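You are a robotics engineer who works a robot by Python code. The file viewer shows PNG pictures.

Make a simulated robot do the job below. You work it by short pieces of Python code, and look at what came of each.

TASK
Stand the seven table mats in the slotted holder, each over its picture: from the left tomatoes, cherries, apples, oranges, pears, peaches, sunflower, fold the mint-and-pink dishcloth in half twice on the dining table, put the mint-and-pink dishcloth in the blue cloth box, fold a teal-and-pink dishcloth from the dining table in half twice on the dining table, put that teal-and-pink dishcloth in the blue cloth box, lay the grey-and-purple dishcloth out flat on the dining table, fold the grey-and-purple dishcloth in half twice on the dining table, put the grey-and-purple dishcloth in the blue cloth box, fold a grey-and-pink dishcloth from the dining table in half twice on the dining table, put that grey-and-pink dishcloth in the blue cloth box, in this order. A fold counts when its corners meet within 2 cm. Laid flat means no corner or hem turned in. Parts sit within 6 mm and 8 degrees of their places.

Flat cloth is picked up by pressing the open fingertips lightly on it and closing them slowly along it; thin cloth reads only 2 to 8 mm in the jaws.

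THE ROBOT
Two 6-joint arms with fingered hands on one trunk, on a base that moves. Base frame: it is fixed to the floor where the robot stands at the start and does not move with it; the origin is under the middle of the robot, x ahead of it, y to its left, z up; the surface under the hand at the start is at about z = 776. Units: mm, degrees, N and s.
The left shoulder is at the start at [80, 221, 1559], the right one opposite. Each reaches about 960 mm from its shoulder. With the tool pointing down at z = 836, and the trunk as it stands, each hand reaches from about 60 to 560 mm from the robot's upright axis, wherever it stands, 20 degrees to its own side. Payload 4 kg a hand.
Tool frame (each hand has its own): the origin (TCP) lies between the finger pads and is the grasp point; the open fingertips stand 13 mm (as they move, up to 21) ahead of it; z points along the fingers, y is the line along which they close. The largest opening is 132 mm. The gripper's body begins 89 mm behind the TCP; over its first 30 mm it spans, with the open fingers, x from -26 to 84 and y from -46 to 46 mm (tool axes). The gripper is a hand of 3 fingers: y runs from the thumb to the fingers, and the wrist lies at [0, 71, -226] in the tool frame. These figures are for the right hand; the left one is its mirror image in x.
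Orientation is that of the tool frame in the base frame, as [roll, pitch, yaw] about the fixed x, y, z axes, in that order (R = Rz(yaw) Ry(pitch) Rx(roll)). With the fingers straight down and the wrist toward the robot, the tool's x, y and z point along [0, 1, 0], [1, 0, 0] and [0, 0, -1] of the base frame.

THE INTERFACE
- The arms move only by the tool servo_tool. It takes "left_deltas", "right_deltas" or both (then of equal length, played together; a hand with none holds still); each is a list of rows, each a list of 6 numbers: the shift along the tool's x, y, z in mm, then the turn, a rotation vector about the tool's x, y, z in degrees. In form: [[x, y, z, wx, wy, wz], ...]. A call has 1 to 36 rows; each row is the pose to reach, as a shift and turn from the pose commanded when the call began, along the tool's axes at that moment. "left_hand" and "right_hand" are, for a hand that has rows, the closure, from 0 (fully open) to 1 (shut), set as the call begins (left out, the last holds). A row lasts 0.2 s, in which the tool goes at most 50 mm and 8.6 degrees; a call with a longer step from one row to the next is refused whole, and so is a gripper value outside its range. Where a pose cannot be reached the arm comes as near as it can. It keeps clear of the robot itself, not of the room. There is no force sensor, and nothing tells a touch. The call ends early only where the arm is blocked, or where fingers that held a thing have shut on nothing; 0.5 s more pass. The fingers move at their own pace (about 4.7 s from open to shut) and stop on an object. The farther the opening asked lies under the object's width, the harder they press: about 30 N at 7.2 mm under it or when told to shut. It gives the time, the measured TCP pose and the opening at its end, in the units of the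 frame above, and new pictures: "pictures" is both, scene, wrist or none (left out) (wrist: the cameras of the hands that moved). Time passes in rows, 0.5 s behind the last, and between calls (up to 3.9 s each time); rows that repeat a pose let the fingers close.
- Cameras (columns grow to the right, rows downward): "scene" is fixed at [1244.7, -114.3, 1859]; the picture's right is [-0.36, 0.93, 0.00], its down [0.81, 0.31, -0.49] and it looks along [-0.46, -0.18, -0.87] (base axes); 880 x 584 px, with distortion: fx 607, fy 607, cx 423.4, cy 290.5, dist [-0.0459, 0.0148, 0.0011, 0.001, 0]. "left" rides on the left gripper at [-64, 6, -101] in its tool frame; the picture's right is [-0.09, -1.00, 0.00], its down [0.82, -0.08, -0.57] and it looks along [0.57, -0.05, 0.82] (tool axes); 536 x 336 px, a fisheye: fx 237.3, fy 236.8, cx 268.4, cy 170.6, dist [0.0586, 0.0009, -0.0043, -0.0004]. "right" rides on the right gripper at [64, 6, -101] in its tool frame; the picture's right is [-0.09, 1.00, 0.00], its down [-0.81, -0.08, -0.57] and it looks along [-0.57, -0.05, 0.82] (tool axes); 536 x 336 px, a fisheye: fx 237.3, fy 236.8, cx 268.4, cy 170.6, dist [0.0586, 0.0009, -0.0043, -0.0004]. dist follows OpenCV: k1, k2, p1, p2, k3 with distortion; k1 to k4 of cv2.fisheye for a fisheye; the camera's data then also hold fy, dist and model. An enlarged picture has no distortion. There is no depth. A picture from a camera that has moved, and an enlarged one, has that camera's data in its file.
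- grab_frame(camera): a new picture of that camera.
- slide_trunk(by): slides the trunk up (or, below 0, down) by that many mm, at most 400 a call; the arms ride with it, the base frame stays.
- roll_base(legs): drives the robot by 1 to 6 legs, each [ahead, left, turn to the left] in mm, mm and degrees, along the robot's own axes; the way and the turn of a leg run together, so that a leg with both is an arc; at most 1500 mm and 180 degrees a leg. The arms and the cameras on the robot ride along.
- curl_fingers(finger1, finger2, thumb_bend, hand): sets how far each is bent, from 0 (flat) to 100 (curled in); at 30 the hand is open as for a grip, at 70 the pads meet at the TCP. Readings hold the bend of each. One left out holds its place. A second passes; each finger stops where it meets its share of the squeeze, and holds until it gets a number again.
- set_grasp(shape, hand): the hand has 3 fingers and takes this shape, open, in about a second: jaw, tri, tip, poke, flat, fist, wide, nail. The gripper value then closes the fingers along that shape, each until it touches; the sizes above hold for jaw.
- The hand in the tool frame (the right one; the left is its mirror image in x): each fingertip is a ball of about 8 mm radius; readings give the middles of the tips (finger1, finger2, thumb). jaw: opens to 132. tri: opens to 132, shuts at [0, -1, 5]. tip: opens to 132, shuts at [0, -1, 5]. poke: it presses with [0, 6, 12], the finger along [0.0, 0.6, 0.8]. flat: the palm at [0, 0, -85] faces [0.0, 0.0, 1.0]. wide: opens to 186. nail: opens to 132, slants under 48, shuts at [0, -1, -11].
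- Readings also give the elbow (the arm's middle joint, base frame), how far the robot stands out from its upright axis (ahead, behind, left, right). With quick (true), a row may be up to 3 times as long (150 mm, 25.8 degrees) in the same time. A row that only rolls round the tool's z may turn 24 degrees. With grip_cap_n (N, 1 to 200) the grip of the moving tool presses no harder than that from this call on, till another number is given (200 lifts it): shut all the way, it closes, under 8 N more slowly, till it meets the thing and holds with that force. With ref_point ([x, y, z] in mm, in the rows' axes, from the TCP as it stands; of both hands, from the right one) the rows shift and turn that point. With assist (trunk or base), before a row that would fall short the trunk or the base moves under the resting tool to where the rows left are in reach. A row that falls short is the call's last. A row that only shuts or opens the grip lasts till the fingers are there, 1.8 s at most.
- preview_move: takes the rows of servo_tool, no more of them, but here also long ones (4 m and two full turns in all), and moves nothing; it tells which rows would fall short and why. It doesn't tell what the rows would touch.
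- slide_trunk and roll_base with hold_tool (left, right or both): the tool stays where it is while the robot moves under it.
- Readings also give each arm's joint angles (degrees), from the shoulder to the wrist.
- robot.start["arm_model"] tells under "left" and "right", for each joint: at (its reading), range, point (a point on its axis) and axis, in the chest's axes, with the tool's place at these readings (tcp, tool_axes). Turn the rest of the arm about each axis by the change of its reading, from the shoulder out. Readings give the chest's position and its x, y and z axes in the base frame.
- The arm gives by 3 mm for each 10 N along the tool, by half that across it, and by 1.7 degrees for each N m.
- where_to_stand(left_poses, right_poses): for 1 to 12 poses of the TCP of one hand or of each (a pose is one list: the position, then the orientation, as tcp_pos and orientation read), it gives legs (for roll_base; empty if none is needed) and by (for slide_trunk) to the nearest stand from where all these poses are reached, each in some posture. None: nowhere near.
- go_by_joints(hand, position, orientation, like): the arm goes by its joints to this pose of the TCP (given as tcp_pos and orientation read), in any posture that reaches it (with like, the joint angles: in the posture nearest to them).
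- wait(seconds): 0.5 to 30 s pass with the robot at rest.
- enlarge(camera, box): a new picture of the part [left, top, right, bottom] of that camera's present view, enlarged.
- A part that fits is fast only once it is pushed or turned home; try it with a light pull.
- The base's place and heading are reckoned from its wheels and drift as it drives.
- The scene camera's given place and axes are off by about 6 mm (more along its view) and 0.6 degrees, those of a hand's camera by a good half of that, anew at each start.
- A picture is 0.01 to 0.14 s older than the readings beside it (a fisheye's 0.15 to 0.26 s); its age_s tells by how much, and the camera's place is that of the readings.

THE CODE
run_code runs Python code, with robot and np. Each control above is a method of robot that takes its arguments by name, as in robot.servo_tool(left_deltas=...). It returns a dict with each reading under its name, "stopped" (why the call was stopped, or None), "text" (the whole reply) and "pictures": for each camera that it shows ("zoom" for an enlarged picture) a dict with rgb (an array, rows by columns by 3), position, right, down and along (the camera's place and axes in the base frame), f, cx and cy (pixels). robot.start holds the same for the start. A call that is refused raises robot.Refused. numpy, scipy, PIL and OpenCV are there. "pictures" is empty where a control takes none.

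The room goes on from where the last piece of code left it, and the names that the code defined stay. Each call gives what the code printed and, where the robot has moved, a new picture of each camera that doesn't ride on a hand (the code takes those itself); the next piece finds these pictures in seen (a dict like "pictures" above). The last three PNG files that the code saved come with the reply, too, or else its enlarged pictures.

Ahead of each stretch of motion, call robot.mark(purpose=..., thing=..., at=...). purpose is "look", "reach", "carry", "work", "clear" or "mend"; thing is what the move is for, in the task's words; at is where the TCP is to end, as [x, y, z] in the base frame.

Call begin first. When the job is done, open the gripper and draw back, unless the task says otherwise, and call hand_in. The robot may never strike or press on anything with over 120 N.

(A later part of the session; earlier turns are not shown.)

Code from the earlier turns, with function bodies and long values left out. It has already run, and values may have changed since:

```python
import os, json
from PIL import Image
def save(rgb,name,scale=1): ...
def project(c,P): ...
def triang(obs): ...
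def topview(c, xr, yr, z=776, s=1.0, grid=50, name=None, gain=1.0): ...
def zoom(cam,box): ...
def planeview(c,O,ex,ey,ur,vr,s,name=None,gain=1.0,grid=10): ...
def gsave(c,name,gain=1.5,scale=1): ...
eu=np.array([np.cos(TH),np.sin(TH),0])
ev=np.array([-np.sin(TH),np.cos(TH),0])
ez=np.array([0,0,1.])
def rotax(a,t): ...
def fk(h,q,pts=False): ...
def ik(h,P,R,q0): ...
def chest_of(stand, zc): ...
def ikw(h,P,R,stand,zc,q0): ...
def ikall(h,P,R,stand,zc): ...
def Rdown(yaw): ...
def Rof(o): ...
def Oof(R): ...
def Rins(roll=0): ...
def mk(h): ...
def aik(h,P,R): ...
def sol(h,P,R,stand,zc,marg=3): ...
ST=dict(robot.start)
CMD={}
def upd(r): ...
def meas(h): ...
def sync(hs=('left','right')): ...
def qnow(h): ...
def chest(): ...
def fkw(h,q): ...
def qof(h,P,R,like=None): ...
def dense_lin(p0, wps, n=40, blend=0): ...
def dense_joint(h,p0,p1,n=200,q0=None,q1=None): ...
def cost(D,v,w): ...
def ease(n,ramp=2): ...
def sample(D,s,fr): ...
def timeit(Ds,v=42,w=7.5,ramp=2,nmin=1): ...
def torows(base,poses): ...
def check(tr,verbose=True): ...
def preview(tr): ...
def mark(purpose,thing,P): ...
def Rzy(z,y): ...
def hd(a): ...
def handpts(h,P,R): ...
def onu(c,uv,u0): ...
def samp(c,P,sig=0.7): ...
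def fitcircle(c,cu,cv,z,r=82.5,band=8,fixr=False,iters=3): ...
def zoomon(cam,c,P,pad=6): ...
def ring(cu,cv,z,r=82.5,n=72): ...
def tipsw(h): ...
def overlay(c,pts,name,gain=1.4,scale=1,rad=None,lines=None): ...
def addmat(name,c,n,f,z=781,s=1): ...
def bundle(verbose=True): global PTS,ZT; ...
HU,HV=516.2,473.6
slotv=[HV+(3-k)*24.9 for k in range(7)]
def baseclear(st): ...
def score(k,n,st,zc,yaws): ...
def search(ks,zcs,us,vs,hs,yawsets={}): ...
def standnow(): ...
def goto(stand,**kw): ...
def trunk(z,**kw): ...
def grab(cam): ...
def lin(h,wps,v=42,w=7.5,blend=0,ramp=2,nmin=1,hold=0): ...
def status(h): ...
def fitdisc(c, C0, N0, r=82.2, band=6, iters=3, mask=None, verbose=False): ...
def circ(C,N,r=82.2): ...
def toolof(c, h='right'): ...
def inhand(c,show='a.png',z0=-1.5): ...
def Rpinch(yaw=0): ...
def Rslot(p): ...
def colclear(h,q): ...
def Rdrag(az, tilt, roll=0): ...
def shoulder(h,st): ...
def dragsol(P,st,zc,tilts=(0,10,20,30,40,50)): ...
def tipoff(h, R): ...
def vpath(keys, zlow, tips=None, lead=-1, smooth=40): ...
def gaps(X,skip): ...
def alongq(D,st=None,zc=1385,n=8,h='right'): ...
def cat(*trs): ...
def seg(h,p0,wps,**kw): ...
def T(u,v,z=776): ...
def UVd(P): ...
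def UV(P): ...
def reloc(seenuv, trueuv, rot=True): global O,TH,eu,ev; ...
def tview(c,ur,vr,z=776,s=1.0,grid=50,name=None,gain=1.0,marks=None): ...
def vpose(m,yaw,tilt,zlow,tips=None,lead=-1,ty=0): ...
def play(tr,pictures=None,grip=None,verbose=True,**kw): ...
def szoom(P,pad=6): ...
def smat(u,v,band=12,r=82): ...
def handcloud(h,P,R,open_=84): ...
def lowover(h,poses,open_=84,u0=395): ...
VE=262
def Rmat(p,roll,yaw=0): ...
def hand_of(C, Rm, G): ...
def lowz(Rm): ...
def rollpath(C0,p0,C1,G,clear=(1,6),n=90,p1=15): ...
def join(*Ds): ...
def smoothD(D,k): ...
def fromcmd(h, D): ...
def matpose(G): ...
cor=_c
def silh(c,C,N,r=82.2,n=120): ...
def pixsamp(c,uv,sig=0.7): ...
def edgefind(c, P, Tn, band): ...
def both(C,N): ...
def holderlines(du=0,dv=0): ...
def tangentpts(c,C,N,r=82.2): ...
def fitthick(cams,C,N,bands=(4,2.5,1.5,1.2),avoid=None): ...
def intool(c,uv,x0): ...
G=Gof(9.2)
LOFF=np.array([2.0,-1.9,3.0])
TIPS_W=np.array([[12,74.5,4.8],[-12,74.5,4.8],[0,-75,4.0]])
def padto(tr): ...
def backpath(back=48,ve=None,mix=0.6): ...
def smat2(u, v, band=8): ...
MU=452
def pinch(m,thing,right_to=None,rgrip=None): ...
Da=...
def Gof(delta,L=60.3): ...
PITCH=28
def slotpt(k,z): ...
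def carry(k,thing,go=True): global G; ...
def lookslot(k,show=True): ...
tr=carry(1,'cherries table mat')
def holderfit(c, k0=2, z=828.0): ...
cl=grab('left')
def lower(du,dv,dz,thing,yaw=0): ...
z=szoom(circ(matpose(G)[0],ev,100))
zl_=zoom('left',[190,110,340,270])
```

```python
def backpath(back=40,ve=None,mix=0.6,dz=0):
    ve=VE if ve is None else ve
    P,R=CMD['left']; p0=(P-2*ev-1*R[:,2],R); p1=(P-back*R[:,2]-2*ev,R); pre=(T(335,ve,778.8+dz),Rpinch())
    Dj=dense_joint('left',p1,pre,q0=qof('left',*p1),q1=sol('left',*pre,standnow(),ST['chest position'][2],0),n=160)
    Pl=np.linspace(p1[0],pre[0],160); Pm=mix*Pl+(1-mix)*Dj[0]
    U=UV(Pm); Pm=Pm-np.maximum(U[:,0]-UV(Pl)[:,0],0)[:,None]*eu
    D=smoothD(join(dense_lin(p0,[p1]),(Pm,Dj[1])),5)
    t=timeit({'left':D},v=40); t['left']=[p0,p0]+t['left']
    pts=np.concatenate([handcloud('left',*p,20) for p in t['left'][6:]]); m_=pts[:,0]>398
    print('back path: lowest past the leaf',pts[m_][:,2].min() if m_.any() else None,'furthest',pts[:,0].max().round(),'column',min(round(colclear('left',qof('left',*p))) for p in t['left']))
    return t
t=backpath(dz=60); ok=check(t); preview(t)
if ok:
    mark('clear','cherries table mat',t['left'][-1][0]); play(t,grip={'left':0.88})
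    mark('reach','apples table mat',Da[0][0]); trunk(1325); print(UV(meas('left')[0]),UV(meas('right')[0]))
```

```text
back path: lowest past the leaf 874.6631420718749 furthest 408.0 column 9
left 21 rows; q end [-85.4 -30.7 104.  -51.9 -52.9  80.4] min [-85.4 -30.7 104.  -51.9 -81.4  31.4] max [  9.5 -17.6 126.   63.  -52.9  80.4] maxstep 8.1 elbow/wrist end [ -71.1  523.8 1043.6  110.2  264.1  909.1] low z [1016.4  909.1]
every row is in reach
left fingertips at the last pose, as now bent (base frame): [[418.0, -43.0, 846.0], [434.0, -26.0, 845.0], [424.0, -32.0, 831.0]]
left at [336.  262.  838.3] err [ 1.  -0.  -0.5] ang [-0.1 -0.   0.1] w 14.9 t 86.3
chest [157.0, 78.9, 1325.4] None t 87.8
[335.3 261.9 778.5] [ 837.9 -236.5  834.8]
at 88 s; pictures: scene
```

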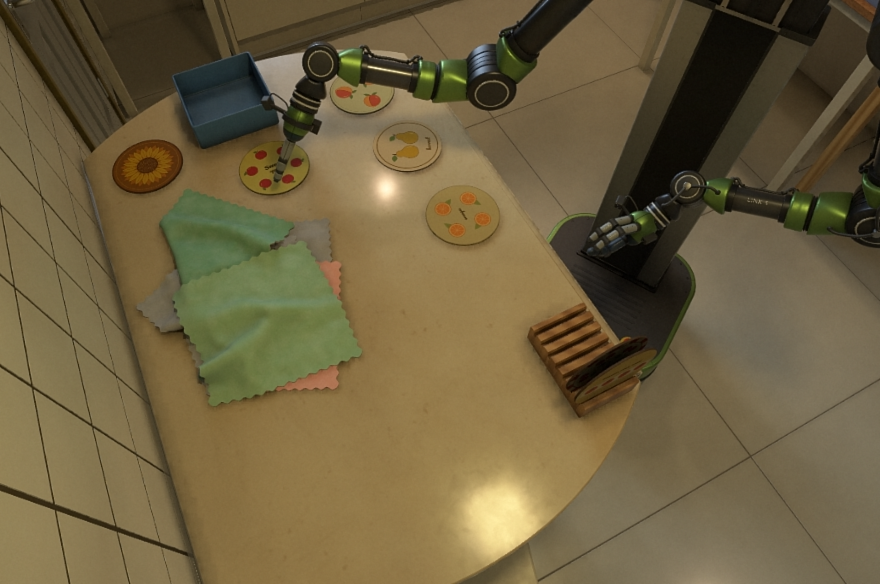

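```python
def seats(ks,name='b.png'):
    z=szoom(np.r_[circ(T(HU,slotv[ks[0]],876),ev,90),circ(T(HU,slotv[ks[-1]],876),ev,90)])
    L=[]
    for k in ks:
        c_=circ(T(HU,slotv[k]-2.2,876),ev); L.append(c_[np.argsort(np.arctan2(UV(c_)[:,2]-876,UV(c_)[:,0]-HU))][UV(c_[np.argsort(np.arctan2(UV(c_)[:,2]-876,UV(c_)[:,0]-HU))])[:,2]>860][::1])
    overlay(z,np.concatenate([l[::3] for l in L]),name,gain=1.5); return z
seats([0,1])
c=grab('right'); f=fitcircle(c,878,-260,780.5,r=82,band=8,iters=3); print(np.array(f))
print(np.array(fitcircle(c,569.5,-179.5,780.5,r=82,band=8,iters=3)))
overlay(c,tipsw('right'),'a.png',scale=2,rad=8,lines=[ring(878,-259.6,780.5),ring(569.5,-179.5,780.5),ring(548.3,59,780.5)],gain=1.3)
```

```text
[ 876.2 -256.2   81.1    0.8]
[ 570.5 -171.8   80.9    0.4]
at 88 s; pictures: b.png, a.png
```

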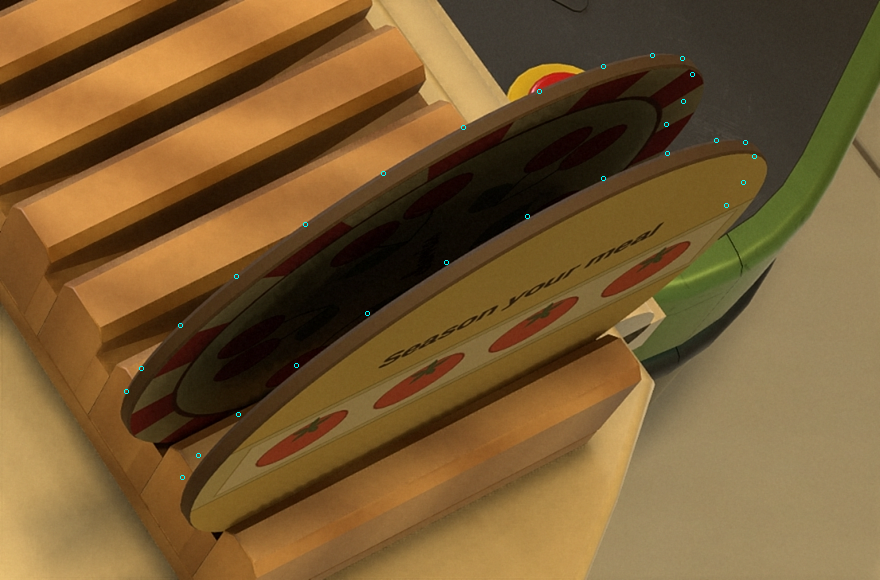

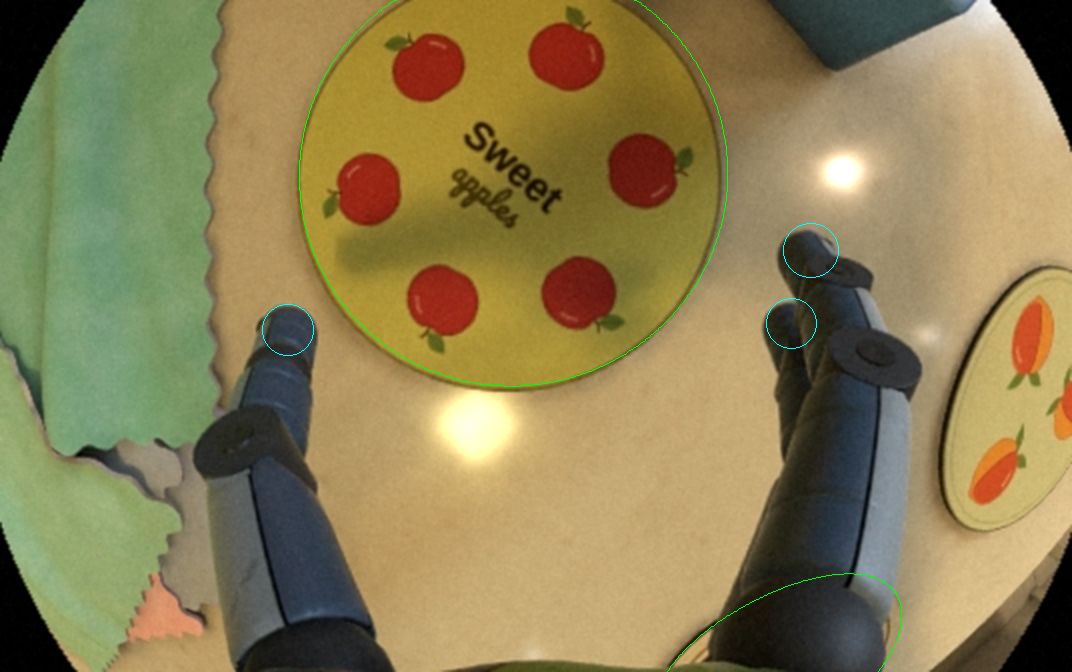

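```python
Da,Xa=vpath([(883,-263,-135,34),(764,-172,-140,10),(711,-68,-150,0),(731,55,-150,0),(700,190,-135,0),(640,240,-115,0)],775.0,tips=TIPS_W,smooth=24)
print(gaps(Xa,['tomatoes','cherries','apples']))
def pushfrom(D,thing,v=28,up=30,go=True,grip=None):
    p0=(D[0][0],D[1][0])
    t=cat(seg('right',CMD['right'],[(p0[0]+up*ez,p0[1]),(p0[0]+1*ez,p0[1])],v=30,blend=20),timeit({'right':D},v=v,ramp=3))
    ok=check(t)
    if ok and go: mark('carry',thing,D[0][-1]); play(t,grip=grip); status('right')
    return t
t=pushfrom(Da,'apples table mat'); print(smat2(640,240))
```

```text
{'pink2': 31, 'grey corner': 18, 'oranges': 13, 'pears': 13, 'holder': 73}
right 32 rows; q end [ 12.    9.3  95.5  28.9 -76.4 133.5] min [ 12.    9.3  42.7  22.6 -77.1  79.8] max [ 56.7  39.8  95.5  36.8 -45.6 144.6] maxstep 8.1 elbow/wrist end [ 334.7   42.8  961.9  657.9  149.1 1013.5] low z [961.9 980.7]
right at [689.2 214.6 788.1] err [1.3 1.2 0.2] ang [-0.4  0.3  0.4] w 130.6 t 94.7
right tips [[11.1, 73.5, 5.3], [-12.4, 74.6, 5.3], [-0.1, -75.3, 3.7]] low z [775.2 775.1 775. ] bend [30.0, 29.0, 31.0]
[638.  241.2   4.1]
at 95 s; pictures: scene, m.png
```

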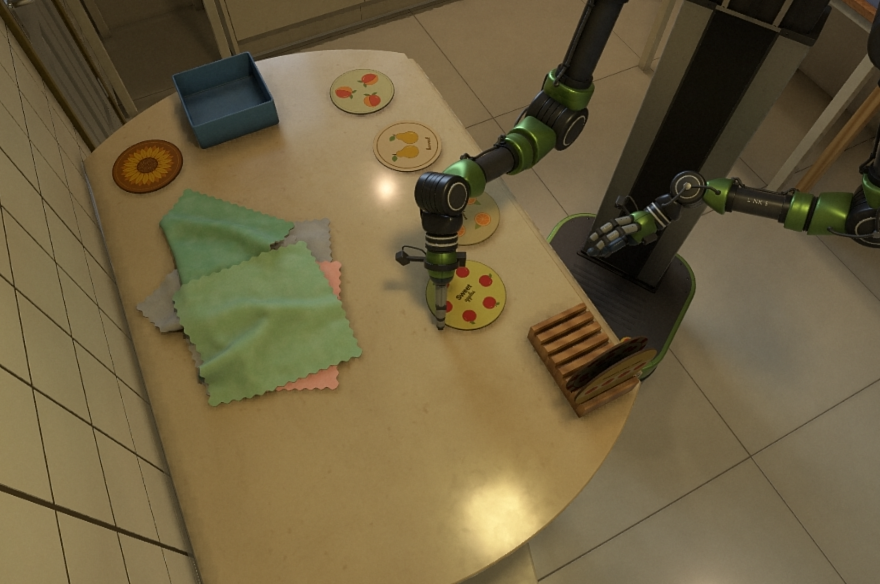

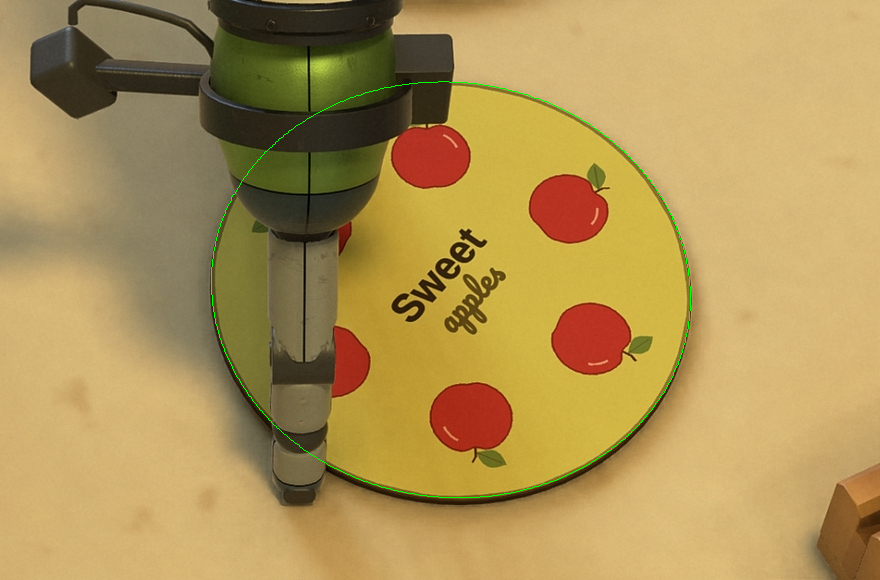

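```python
D,X=vpath([(640,240,-115,0),(585,256,-102,0),(MU+2,VE,-90,0)],775.0,tips=TIPS_W,smooth=24)
mark('carry','apples table mat',D[0][-1])
t=timeit({'right':D},v=28,ramp=3); check(t); play(t); m=smat2(MU,VE); print(m)
Do,Xo=vpath([(554,51.5,-142,0),(522,170,-134,0),(500,225,-118,0),(MU+2,256,-104,0)],775.0,tips=TIPS_W,smooth=24)
print(gaps(Xo,['tomatoes','cherries','apples','oranges'])); alongq(Do,n=6)
```

```text
right 10 rows; q end [ -2.8  -8.6 115.5  33.  -83.3 126.1] min [ -2.8  -8.6  96.   29.5 -83.5 126. ] max [ 11.7   8.9 115.5  33.1 -77.1 132.5] maxstep 3.4 elbow/wrist end [ 225.3    2.6  949.3  508.7  186.9 1013.4] low z [ 948.9 1013.4]
right at [509.9 259.8 788.2] err [1.3 1.6 0.3] ang [-0.3  0.2  0.3] w 132.0 t 97.3
[451.8 264.    4.2]
{'holder': 44}
   [584.6   6.1 787.9] [ 40.1 -12.8 119.3  29.3 -78.4 133.5] 27
   [574.6  53.6 787.9] [ 31.4 -14.7 120.9  26.6 -75.7 138.2] 17
   [564.6 101.3 787.9] [ 22.1 -15.4 121.5  23.4 -73.  143.8] 16
   [554.9 151.2 787.9] [ 13.2 -14.4 120.7  22.5 -72.5 145.4] 27
   [539.4 200.9 787.9] [  5.4 -12.4 119.   25.  -74.6 141.2] 41
   [506.1 239.  787.9] [ -2.1 -12.6 119.1  27.3 -76.6 137.1] 45
at 97 s; pictures: scene, m.png
```

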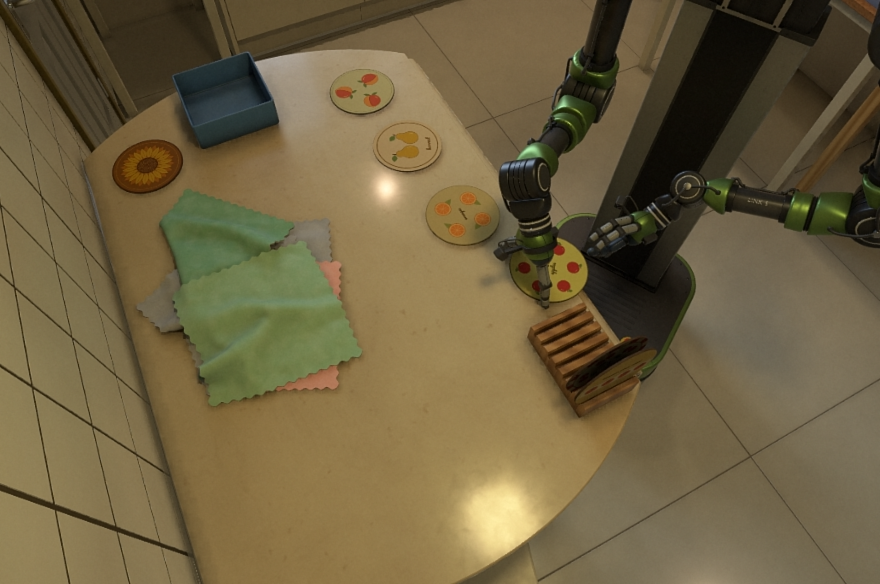

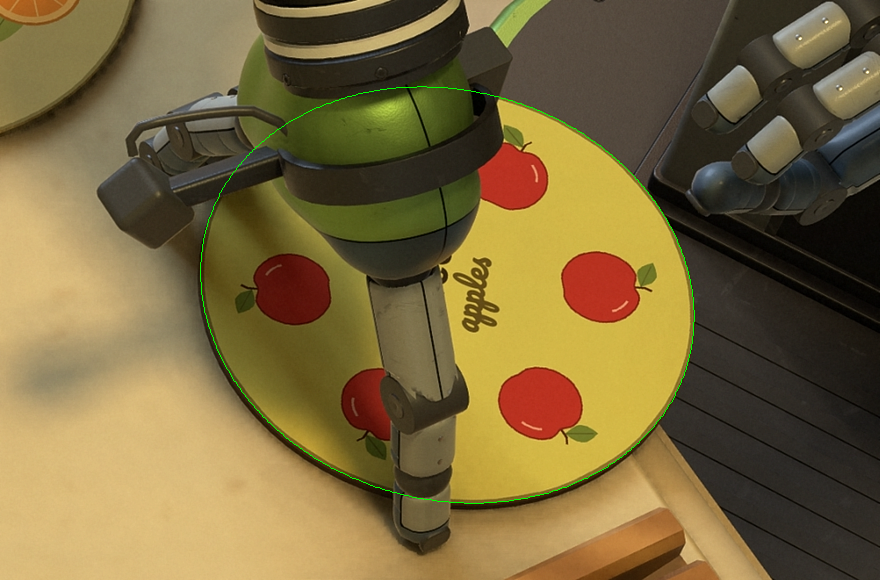

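```python
LOFF=np.array([1.5,0.8,3.0])
pinch(m,'apples table mat',[(Do[0][0]+45*ez,Do[1][0])])
if 1.5<ST['left_gripper_width']<5:
    tr=carry(2,'apples table mat')
```

```text
left at [386.  264.  778.4] err [-0.2 -0.  -0.4] ang [-0.2 -0.1 -0. ] w 1.0 t 101.3
right at [585.7   6.5 831.7] err [ 1.1  0.5 -1.2] ang [-0.1 -0.2  0.1] w 131.8 t 101.3
left tips [[-11.8, 7.2, 4.9], [11.9, 7.2, 4.4], [0.0, -8.3, 3.1]] low z [777.6 777.6 761.1] bend [70.0, 70.0, 72.0]
at 101 s; pictures: scene
```

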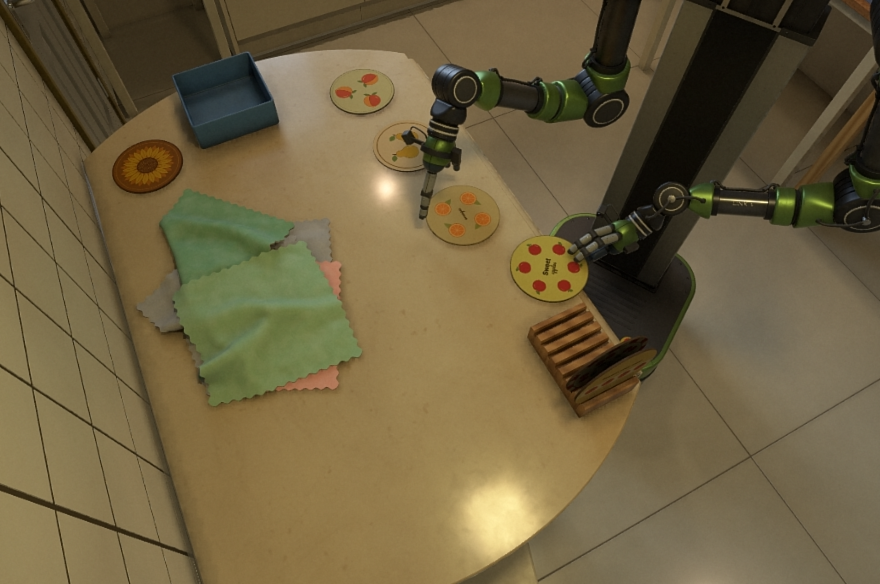

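```python
def lookslot(k):
    Cm,Rm=matpose(G); P,R=meas('left'); cl=grab('left')
    C_,N_,q=fitthick([cl],Cm,Rm[:,1],avoid=P,bands=(7,4,2.5,1.5,1.2)); print('pred',UV(Cm),'left fit',UV(C_),np.degrees(np.arcsin(UVd(N_))),round(q,2),'slot',round(slotv[k],1))
    zl_=cor(zoomon('left',cl,np.array([T(HU-85,slotv[k]+20,825),T(HU-85,slotv[k]-60,825),T(HU+75,slotv[k]-60,825),T(HU+75,slotv[k]+20,825)]),4),'left')
    planeview(zl_,T(HU,slotv[k],828),-ev,eu,(-20,60),(-85,75),6,'a.png',gain=1.6,grid=5)
    z=szoom(circ(Cm,ev,100)); planeview(z,T(HU,slotv[k],825.3),-ev,eu,(-20,80),(-90,70),6,'b.png',gain=1.8,grid=5)
    save(np.hstack([np.array(Image.open('a.png')),np.array(Image.open('b.png'))]),'c.png'); os.remove('a.png'); os.remove('b.png')
    return C_,N_
C_,N_=lookslot(2)
```

```text
pred [448.8 263.9 769.2] left fit [430.5 237.5 773.3] [ 4.3 -0.2 85.7] 0.84 slot 498.5
at 101 s; pictures: c.png
```

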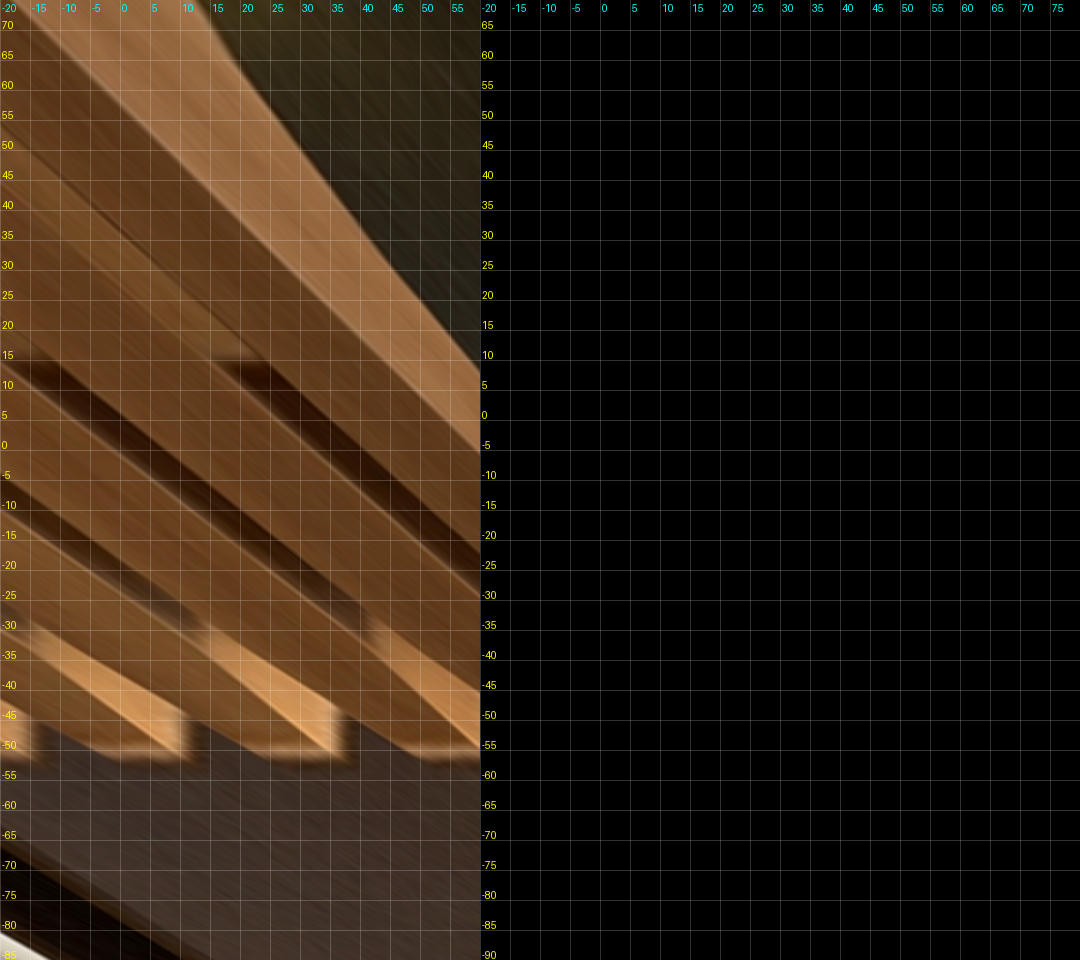

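```python
tr=carry(2,'apples table mat')
```

```text
left 24 rows; q end [  1.9 -16.8 130.4  58.2 -79.7  46.9] min [-71.9 -27.9 103.3 -45.4 -79.7  46.9] max [  1.9 -16.8 136.   58.2 -41.7  80. ] maxstep 8.2 elbow/wrist end [ -42.4  356.   955.4  235.6  530.5 1058.7] low z [955.4 859.3]
rim over holder 836.8 column 31
left at [442.1 499.  948. ] err [-0.2  0.7 -0.8] ang [-0.   0.1  0.1] w 1.2 t 106.4
at 106 s; pictures: scene
```

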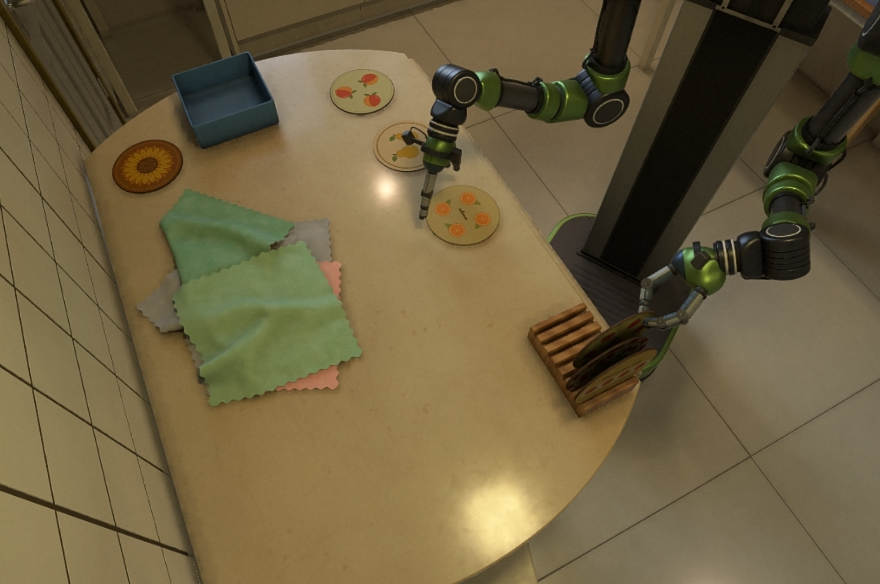

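```python
C_,N_=lookslot(2)
```

```text
pred [498.1 500.  918.1] left fit [501.8 500.4 915.4] [-0.3 89.5  0.4] 0.83 slot 498.5
at 106 s; pictures: c.png
```

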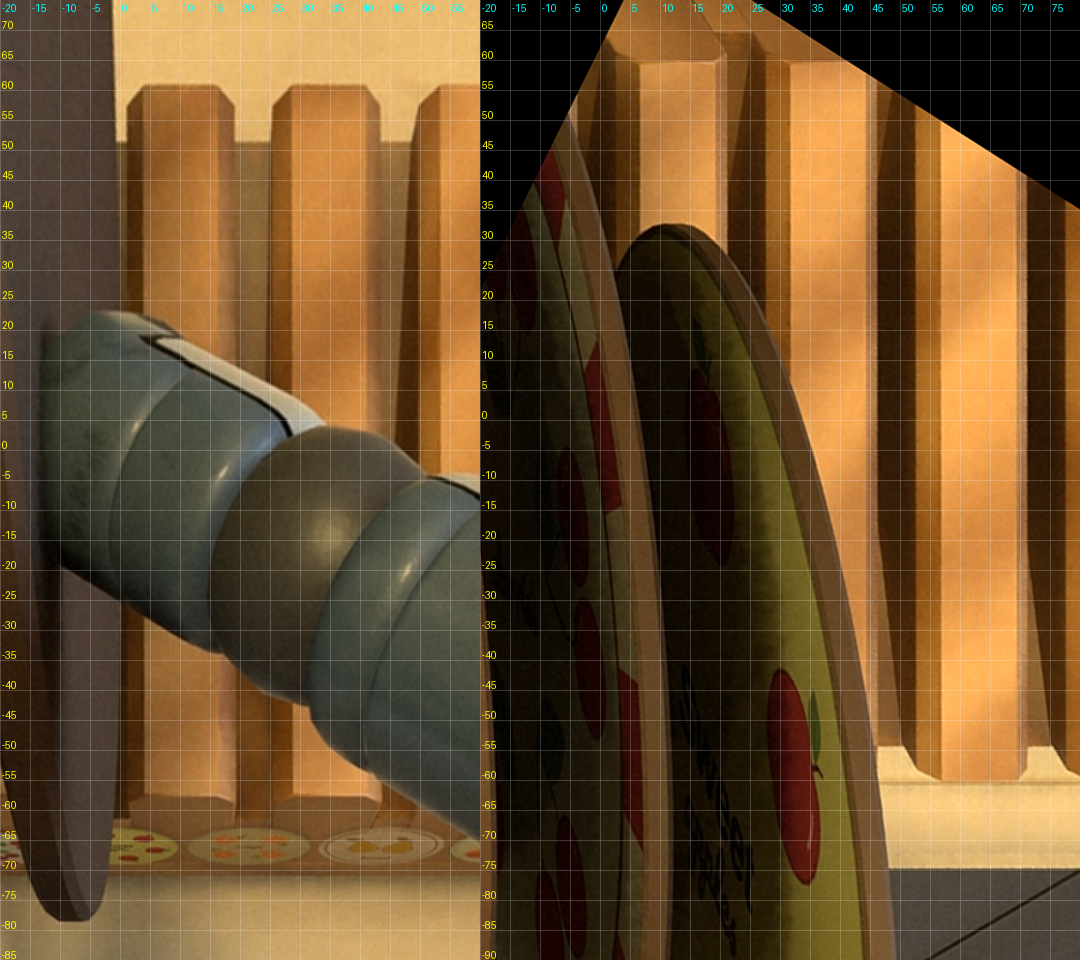

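```python
def insert(k,C_,N_,dv,thing):
    U=UV(C_); P,R=meas('left'); loc=R.T@(C_-P); nl=R.T@N_
    yaw=np.degrees(np.arcsin(N_@eu))
    lower(HU+1.5-19.4-U[0],dv,889.3-U[2],thing,yaw=yaw if abs(yaw)>0.8 else 0)
    P,R=meas('left'); C2,N2,q=fitthick([grab('left')],P+R@loc,R@nl,avoid=P,bands=(7,4,2.5,1.5,1.2))
    print('after lowering',UV(C2),np.degrees(np.arcsin(UVd(N2))),round(q,2))
    return UV(C2)[2]<893.5
def release_and_push(thing,D,nextthing,ve,up=30):
    tl_=backpath(ve=ve)['left']; p0=(D[0][0],D[1][0])
    tr_=cat(seg('right',CMD['right'],[(p0[0]+up*ez,p0[1]),(p0[0]+1*ez,p0[1])],v=30,blend=20),timeit({'right':D},v=28,ramp=3))['right']
    lag=max(2,len(tl_)-len(tr_)+1); tr=padto({'left':tl_,'right':[CMD['right']]*lag+tr_})
    if check(tr):
        n=7; mark('clear',thing,tl_[-1][0])
        if len(tr['left'])>36:
            n=len(tr['left'])
        mark('carry',nextthing,D[0][-1]) if False else None
        play(tr,grip={'left':0.88}); status('right')
if insert(2,C_,N_,0.2,'apples table mat'):
    release_and_push('apples table mat',Do,'oranges table mat',256)
    m=smat2(MU,256); print(m)
```

```text
left at [438.5 498.6 922.2] err [-0.3  0.1 -0.5] ang [0.  0.2 0. ] w 1.4 t 107.7
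after lowering [498.6 499.3 887.8] [ 0.  89.2 -0.8] 0.78
back path: lowest past the leaf 862.299478087435 furthest 406.0 column 18
left 22 rows; q end [-86.4 -29.8 103.5 -51.8 -53.9  80.7] min [-86.4 -29.8 103.5 -51.8 -81.2  42.5] max [  4.5 -18.7 134.5  59.4 -53.9  80.7] maxstep 8.4 elbow/wrist end [-66.9 521.7 981.3 110.3 258.1 849.1] low z [958.  849.1]
right 22 rows; q end [ -2.1 -12.6 119.2  27.2 -76.6 137.2] min [ -2.1 -15.5 118.9  22.1 -85.4 133.6] max [ 40.  -11.1 125.6  29.2 -72.2 146. ] maxstep 5.4 elbow/wrist end [ 203.2  -11.3  951.4  489.   169.9 1013.4] low z [ 950.4 1013.3]
left at [335.7 256.5 778.4] err [ 0.7  0.5 -0.4] ang [ 0.2  0.1 -0.3] w 15.6 t 113.3
right at [508.9 240.1 788.1] err [2.8 1.1 0.2] ang [-0.2  0.1  0.4] w 132.0 t 113.3
right tips [[11.2, 74.4, 4.9], [-11.5, 74.4, 5.0], [-0.1, -75.3, 3.7]] low z [775.3 775.2 775.3] bend [30.0, 30.0, 29.0]
[453.8 258.2   3.8]
at 113 s; pictures: scene, m.png
```

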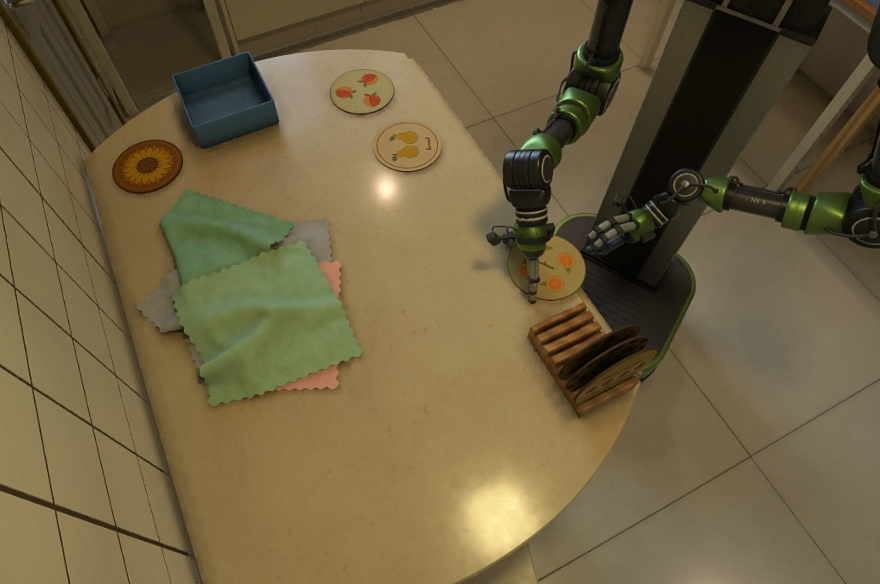

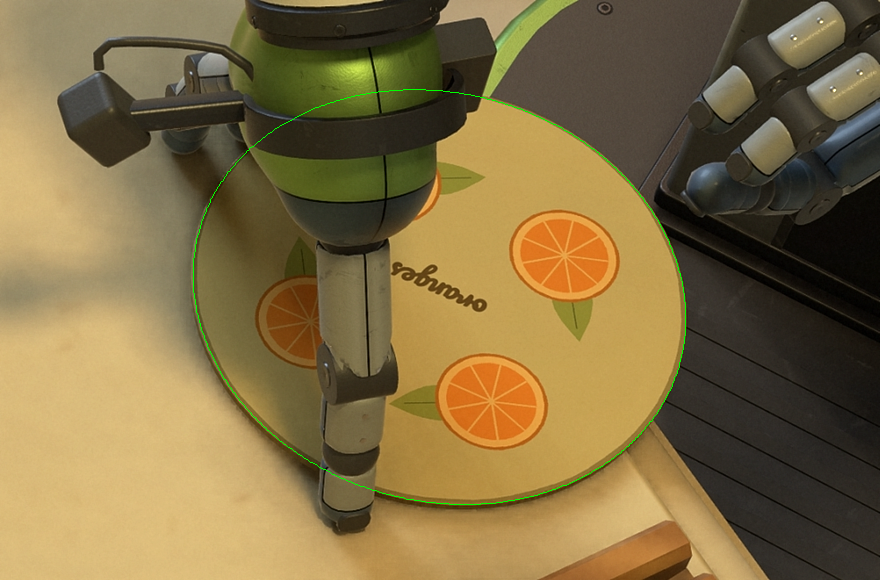

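```python
Dp,Xp=vpath([(574,-185,-145,0),(562,0,-145,0),(527,170,-134,0),(500,225,-118,0),(MU+1,256,-104,0)],775.0,tips=TIPS_W,smooth=30)
print(gaps(Xp,['tomatoes','cherries','apples','oranges','pears'])); alongq(Dp,n=4)
LOFF=np.array([-1.0,0.8,3.0])
pinch(m,'oranges table mat',[(Dp[0][0]+45*ez,Dp[1][0])]); sync(['right'])
if ST['left_fingertips'][0][1]>6.3 and ST['left_gripper_width']<5:
    tr=carry(3,'oranges table mat')
```

```text
{'holder': 44}
   [ 602.2 -232.   787.9] [ 73.3   5.9  99.6  39.4 -94.3 109. ] 142
   [591.9 -73.5 787.9] [ 53.5  -8.7 115.5  33.6 -84.  125.1] 55
   [570.   87.2 787.9] [ 24.9 -14.9 121.1  24.5 -73.9 142. ] 18
   [505.1 239.  787.9] [ -2.2 -12.7 119.2  27.2 -76.5 137.2] 45
left at [389.4 258.1 778.3] err [ 1.1 -0.2 -0.5] ang [ 0.2  0.1 -0.2] w 0.7 t 117.7
right at [ 602.9 -231.5  832.9] err [0.7 0.5 0. ] ang [-0.1 -0.1  0.3] w 132.0 t 117.7
left tips [[-12.2, 7.9, 4.9], [11.8, 7.4, 5.2], [-0.2, -6.7, 2.8]] low z [778.2 777.6 762.6] bend [70.0, 70.0, 71.0]
left 23 rows; q end [ -2.6 -19.2 132.2  56.  -75.9  48.6] min [-72.7 -27.4 102.9 -45.6 -75.9  48.6] max [ -2.6 -19.2 136.1  56.  -41.3  80.8] maxstep 8.4 elbow/wrist end [ -58.8  353.2  958.9  233.1  505.7 1058.7] low z [958.9 859.5]
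rim over holder 836.8 column 32
left at [440.2 473.2 947.8] err [ 0.4 -0.1 -1. ] ang [-0.1  0.  -0.2] w 1.0 t 123.3
at 123 s; pictures: scene
```

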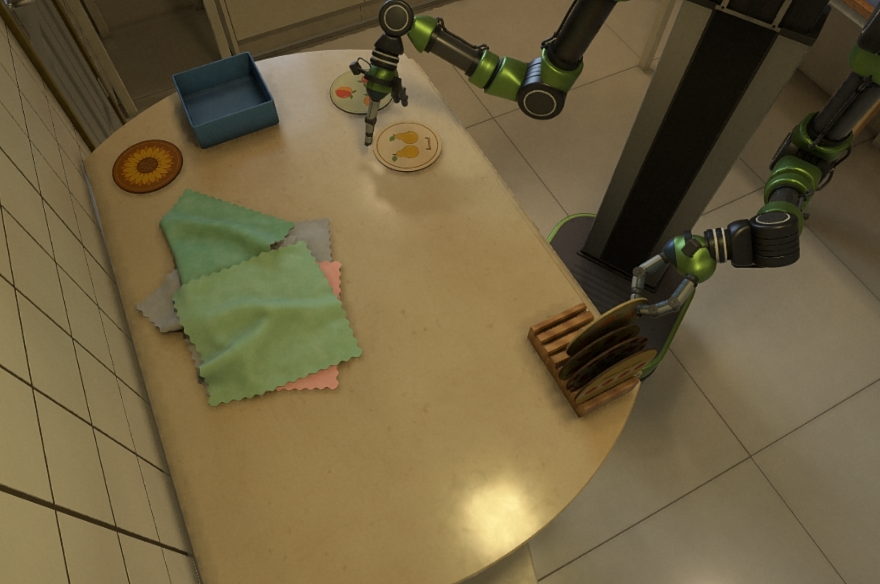

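```python
c=grab('right'); print('pears',np.array(fitcircle(c,569.5,-179.5,780.5,r=82,band=5,iters=3)))
C_,N_=lookslot(3)
```

```text
pears [ 569.1 -177.8   82.2    0.8]
pred [496.2 474.3 918. ] left fit [488.5 474.5 919.9] [-0.8 89.2  0.1] 0.78 slot 473.6
at 123 s; pictures: c.png
```

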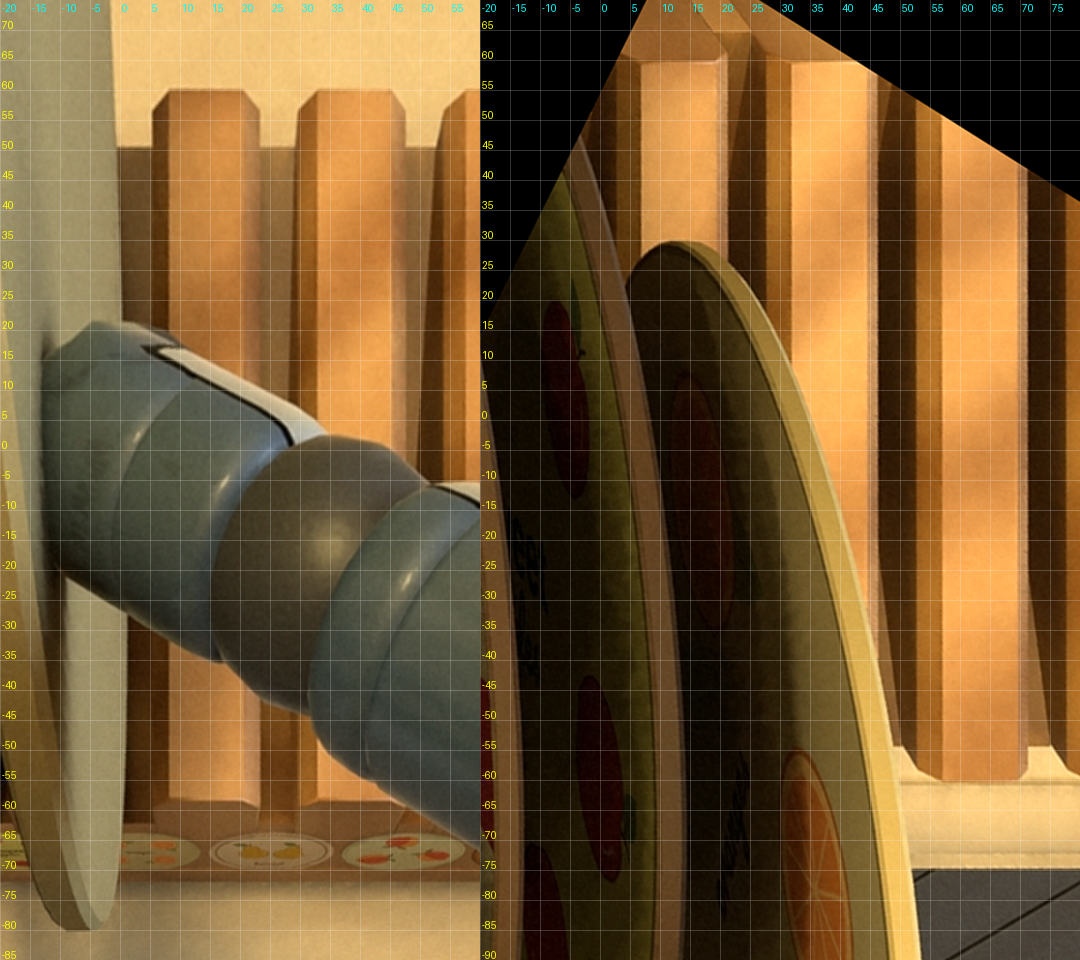

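```python
C_=T(499.8,474.5,915.3)
ok=insert(3,C_,N_,-2.4,'oranges table mat')
z=szoom(circ(matpose(G)[0],ev,100)); gsave(z,'b.png',1.5)
zl_=zoom('left',[190,110,340,270]); gsave(zl_,'a.png',1.4,1.2)
```

```text
left at [438.7 470.4 921.7] err [ 0.4 -0.6 -1.1] ang [-0.1  0.  -0.2] w 1.0 t 124.8
after lowering [491.  472.  893.3] [-0.8 89.2 -0.1] 0.75
at 125 s; pictures: scene, b.png, a.png
```

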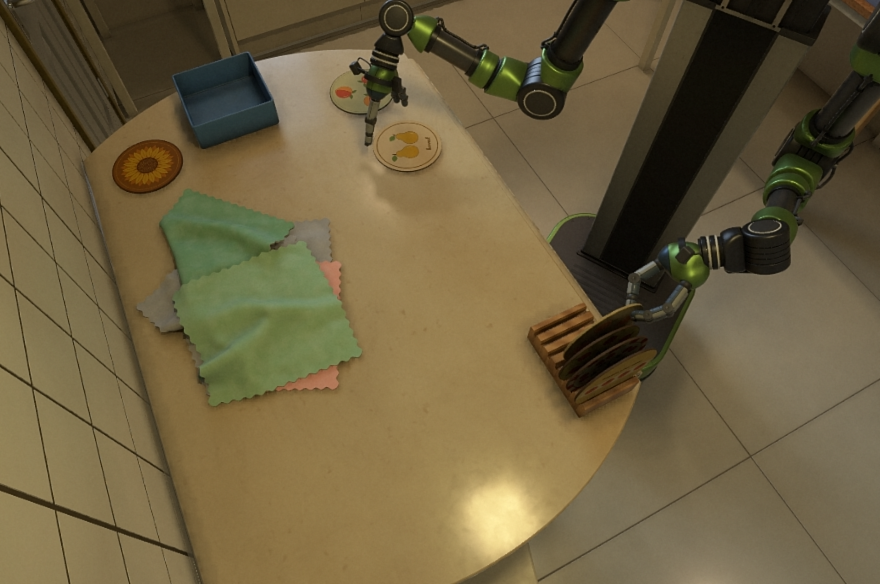

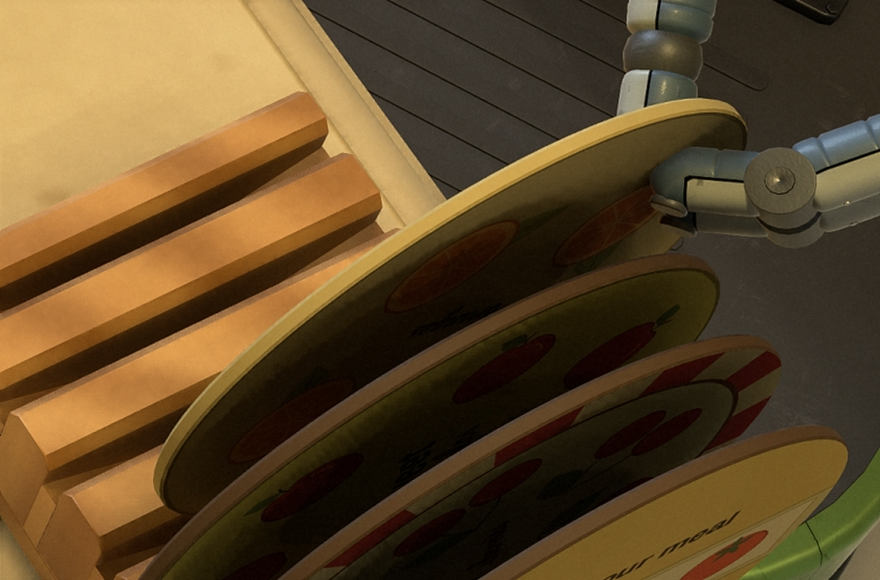

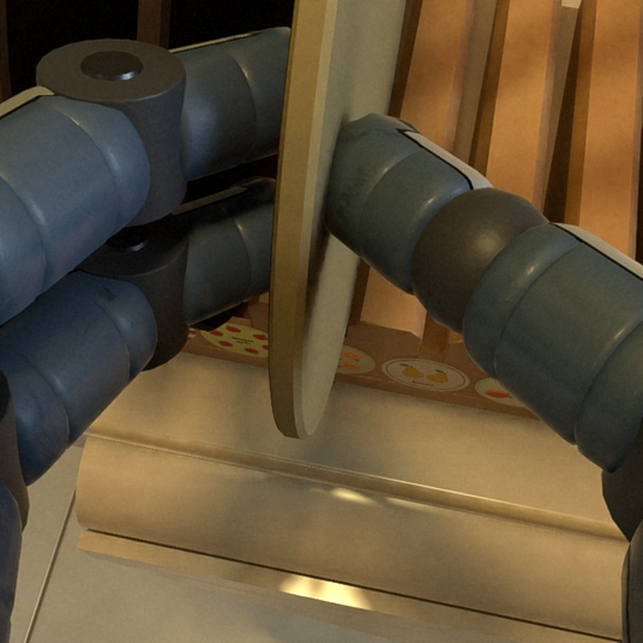

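```python
def release_and_push(thing,D,nextthing,ve,up=30):
    tl_=backpath(ve=ve)['left']; p0=(D[0][0],D[1][0])
    tr_=cat(seg('right',CMD['right'],[(p0[0]+up*ez,p0[1]),(p0[0]+1*ez,p0[1])],v=30,blend=20),timeit({'right':D},v=30,ramp=3))['right']
    lag=max(1,len(tl_)-len(tr_)+1); tr=padto({'left':tl_,'right':[CMD['right']]*lag+tr_})
    if check(tr):
        mark('carry',nextthing,D[0][-1])
        play(tr,grip={'left':0.88}); status('right')
release_and_push('oranges table mat',Dp,'pears table mat',256)
m=smat2(MU,256); print(m)
Dq,Xq=vpath([(594,-411,-140,10),(585,-200,-143,0),(562,0,-145,0),(527,170,-134,0),(500,225,-118,0),(MU+1,256,-104,0)],775.0,tips=TIPS_W,smooth=30)
alongq(Dq,n=5)
```

```text
back path: lowest past the leaf 866.8976928796939 furthest 405.0 column 30
left 23 rows; q end [-86.4 -29.9 103.5 -51.9 -53.9  80.8] min [-86.4 -29.9 103.5 -51.9 -76.3  44.8] max [ -1.6 -21.  135.7  57.1 -53.9  80.8] maxstep 8.7 elbow/wrist end [-66.9 521.5 981.8 110.3 258.1 849.1] low z [961.9 849.1]
right 23 rows; q end [ -2.4 -12.7 119.3  27.1 -76.5 137.3] min [ -2.4 -15.  100.   22.3 -99.8 109.2] max [ 73.3   7.4 121.2  39.8 -72.5 145.5] maxstep 5.5 elbow/wrist end [ 202.9  -12.4  951.4  488.   169.9 1013.4] low z [ 948.8 1012.6]
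left at [335.1 256.4 778.3] err [ 0.1  0.4 -0.5] ang [ 0.3  0.2 -0.1] w 15.6 t 131.0
right at [503.2 239.9 788. ] err [-1.9  0.8  0.1] ang [-0.2  0.3 -0.2] w 131.5 t 131.0
right tips [[12.1, 74.6, 5.0], [-11.8, 73.6, 4.4], [-0.1, -75.3, 3.7]] low z [775.2 775.7 775.2] bend [29.0, 30.0, 30.0]
[446.8 257.2   4.1]
   [ 625.7 -454.6  788.9] [ 87.5  31.1  62.7  40.4 -89.9  80.6] 272
   [ 616.8 -283.   788.1] [ 76.6  12.4  91.3  39.9 -95.2 102.3] 179
   [ 597.8 -108.4  787.9] [ 58.6  -5.4 112.3  35.6 -87.1 120.6] 76
   [572.8  69.1 787.9] [ 28.4 -14.8 121.   25.7 -74.9 139.8] 17
   [505.1 239.  787.9] [ -2.2 -12.7 119.2  27.3 -76.5 137.2] 45
at 131 s; pictures: scene, m.png
```

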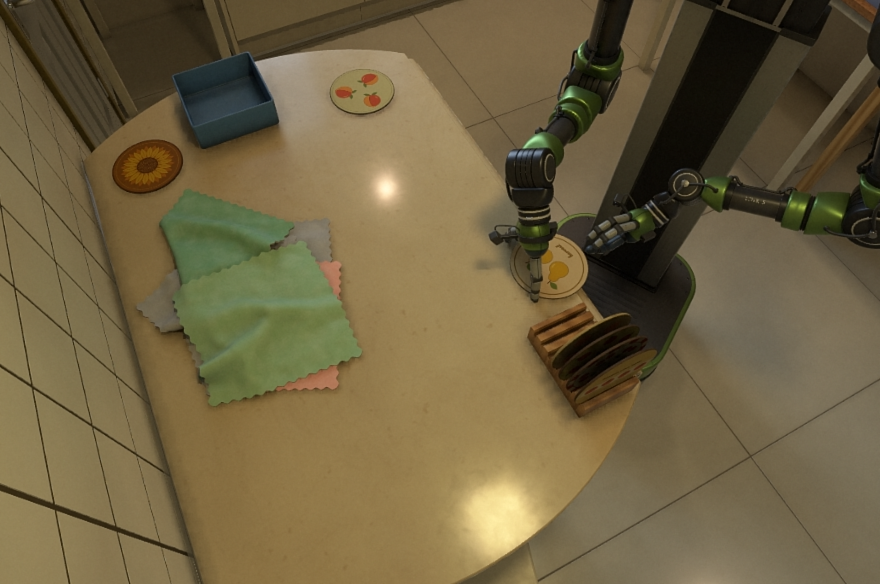

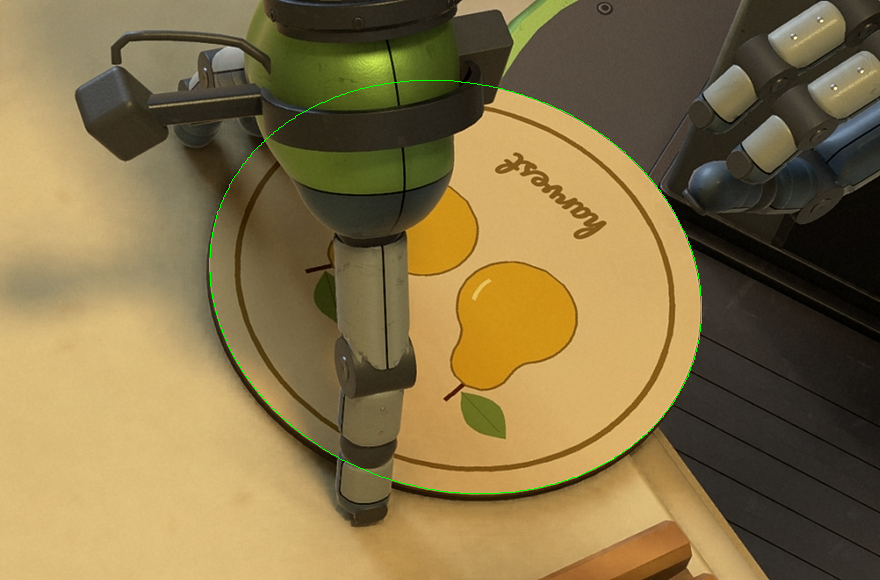

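```python
Dq,Xq=vpath([(595,-411,-140,10),(585,-200,-143,0),(565,0,-145,0),(532,170,-134,0),(505,225,-118,0),(MU+5,256,-104,0)],775.0,tips=TIPS_W,smooth=30)
LOFF=np.array([-1.0,-1.3,3.0])
pinch(m,'pears table mat',[(Dq[0][0]+45*ez,Dq[1][0])])
if ST['left_fingertips'][0][1]>6.0 and ST['left_gripper_width']<5:
    tr=carry(4,'pears table mat')
```

```text
left at [381.8 257.1 778.7] err [ 0.6 -0.1 -0.1] ang [ 0.2  0.2 -0. ] w 1.9 t 137.9
right at [ 626.7 -454.1  834.7] err [0.  0.5 0.8] ang [0.  0.1 0.1] w 132.0 t 137.9
left tips [[-12.4, 7.1, 4.2], [12.4, 7.3, 5.2], [0.0, -7.9, 2.8]] low z [777.8 778.  761.8] bend [71.0, 71.0, 69.0]
left 23 rows; q end [ -8.4 -21.1 133.6  53.1 -71.2  51.4] min [-74.2 -28.  103.3 -46.4 -71.2  51.4] max [ -8.4 -21.1 136.2  53.1 -41.4  81.5] maxstep 8.1 elbow/wrist end [ -73.6  356.   962.1  233.   478.8 1058.7] low z [962.1 859.1]
rim over holder 836.8 column 41
left at [440.8 446.2 947.8] err [ 1.1 -0.2 -1. ] ang [ 0.1 -0.1 -0. ] w 1.7 t 143.0
at 143 s; pictures: scene
```

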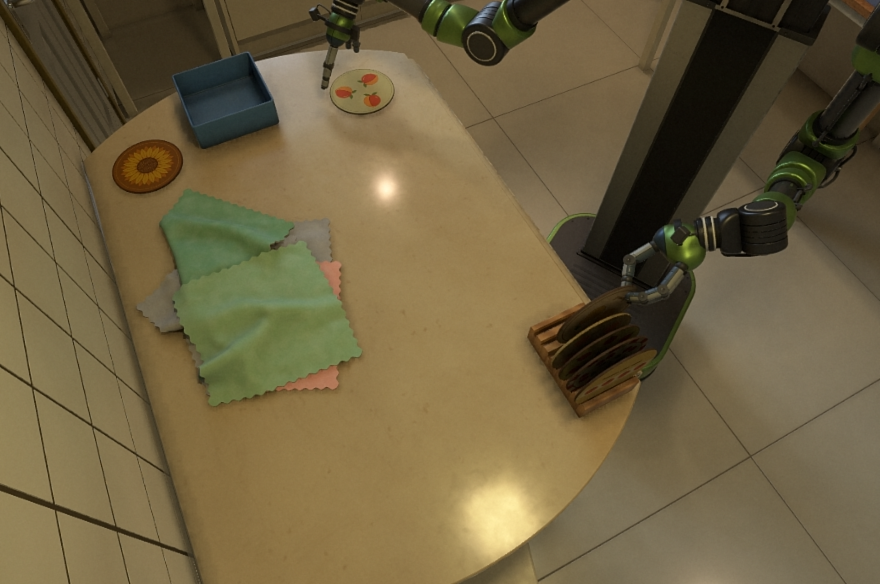

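```python
c=grab('right'); print('peaches',np.array(fitcircle(c,591,-403.6,780.5,r=82,band=6,iters=3)))
C_,N_=lookslot(4)
```

```text
peaches [ 590.3 -397.8   81.8    0.7]
pred [496.9 447.1 918.1] left fit [500.8 446.9 916.3] [-0.1 89.8  0.1] 0.83 slot 448.7
at 143 s; pictures: c.png
```

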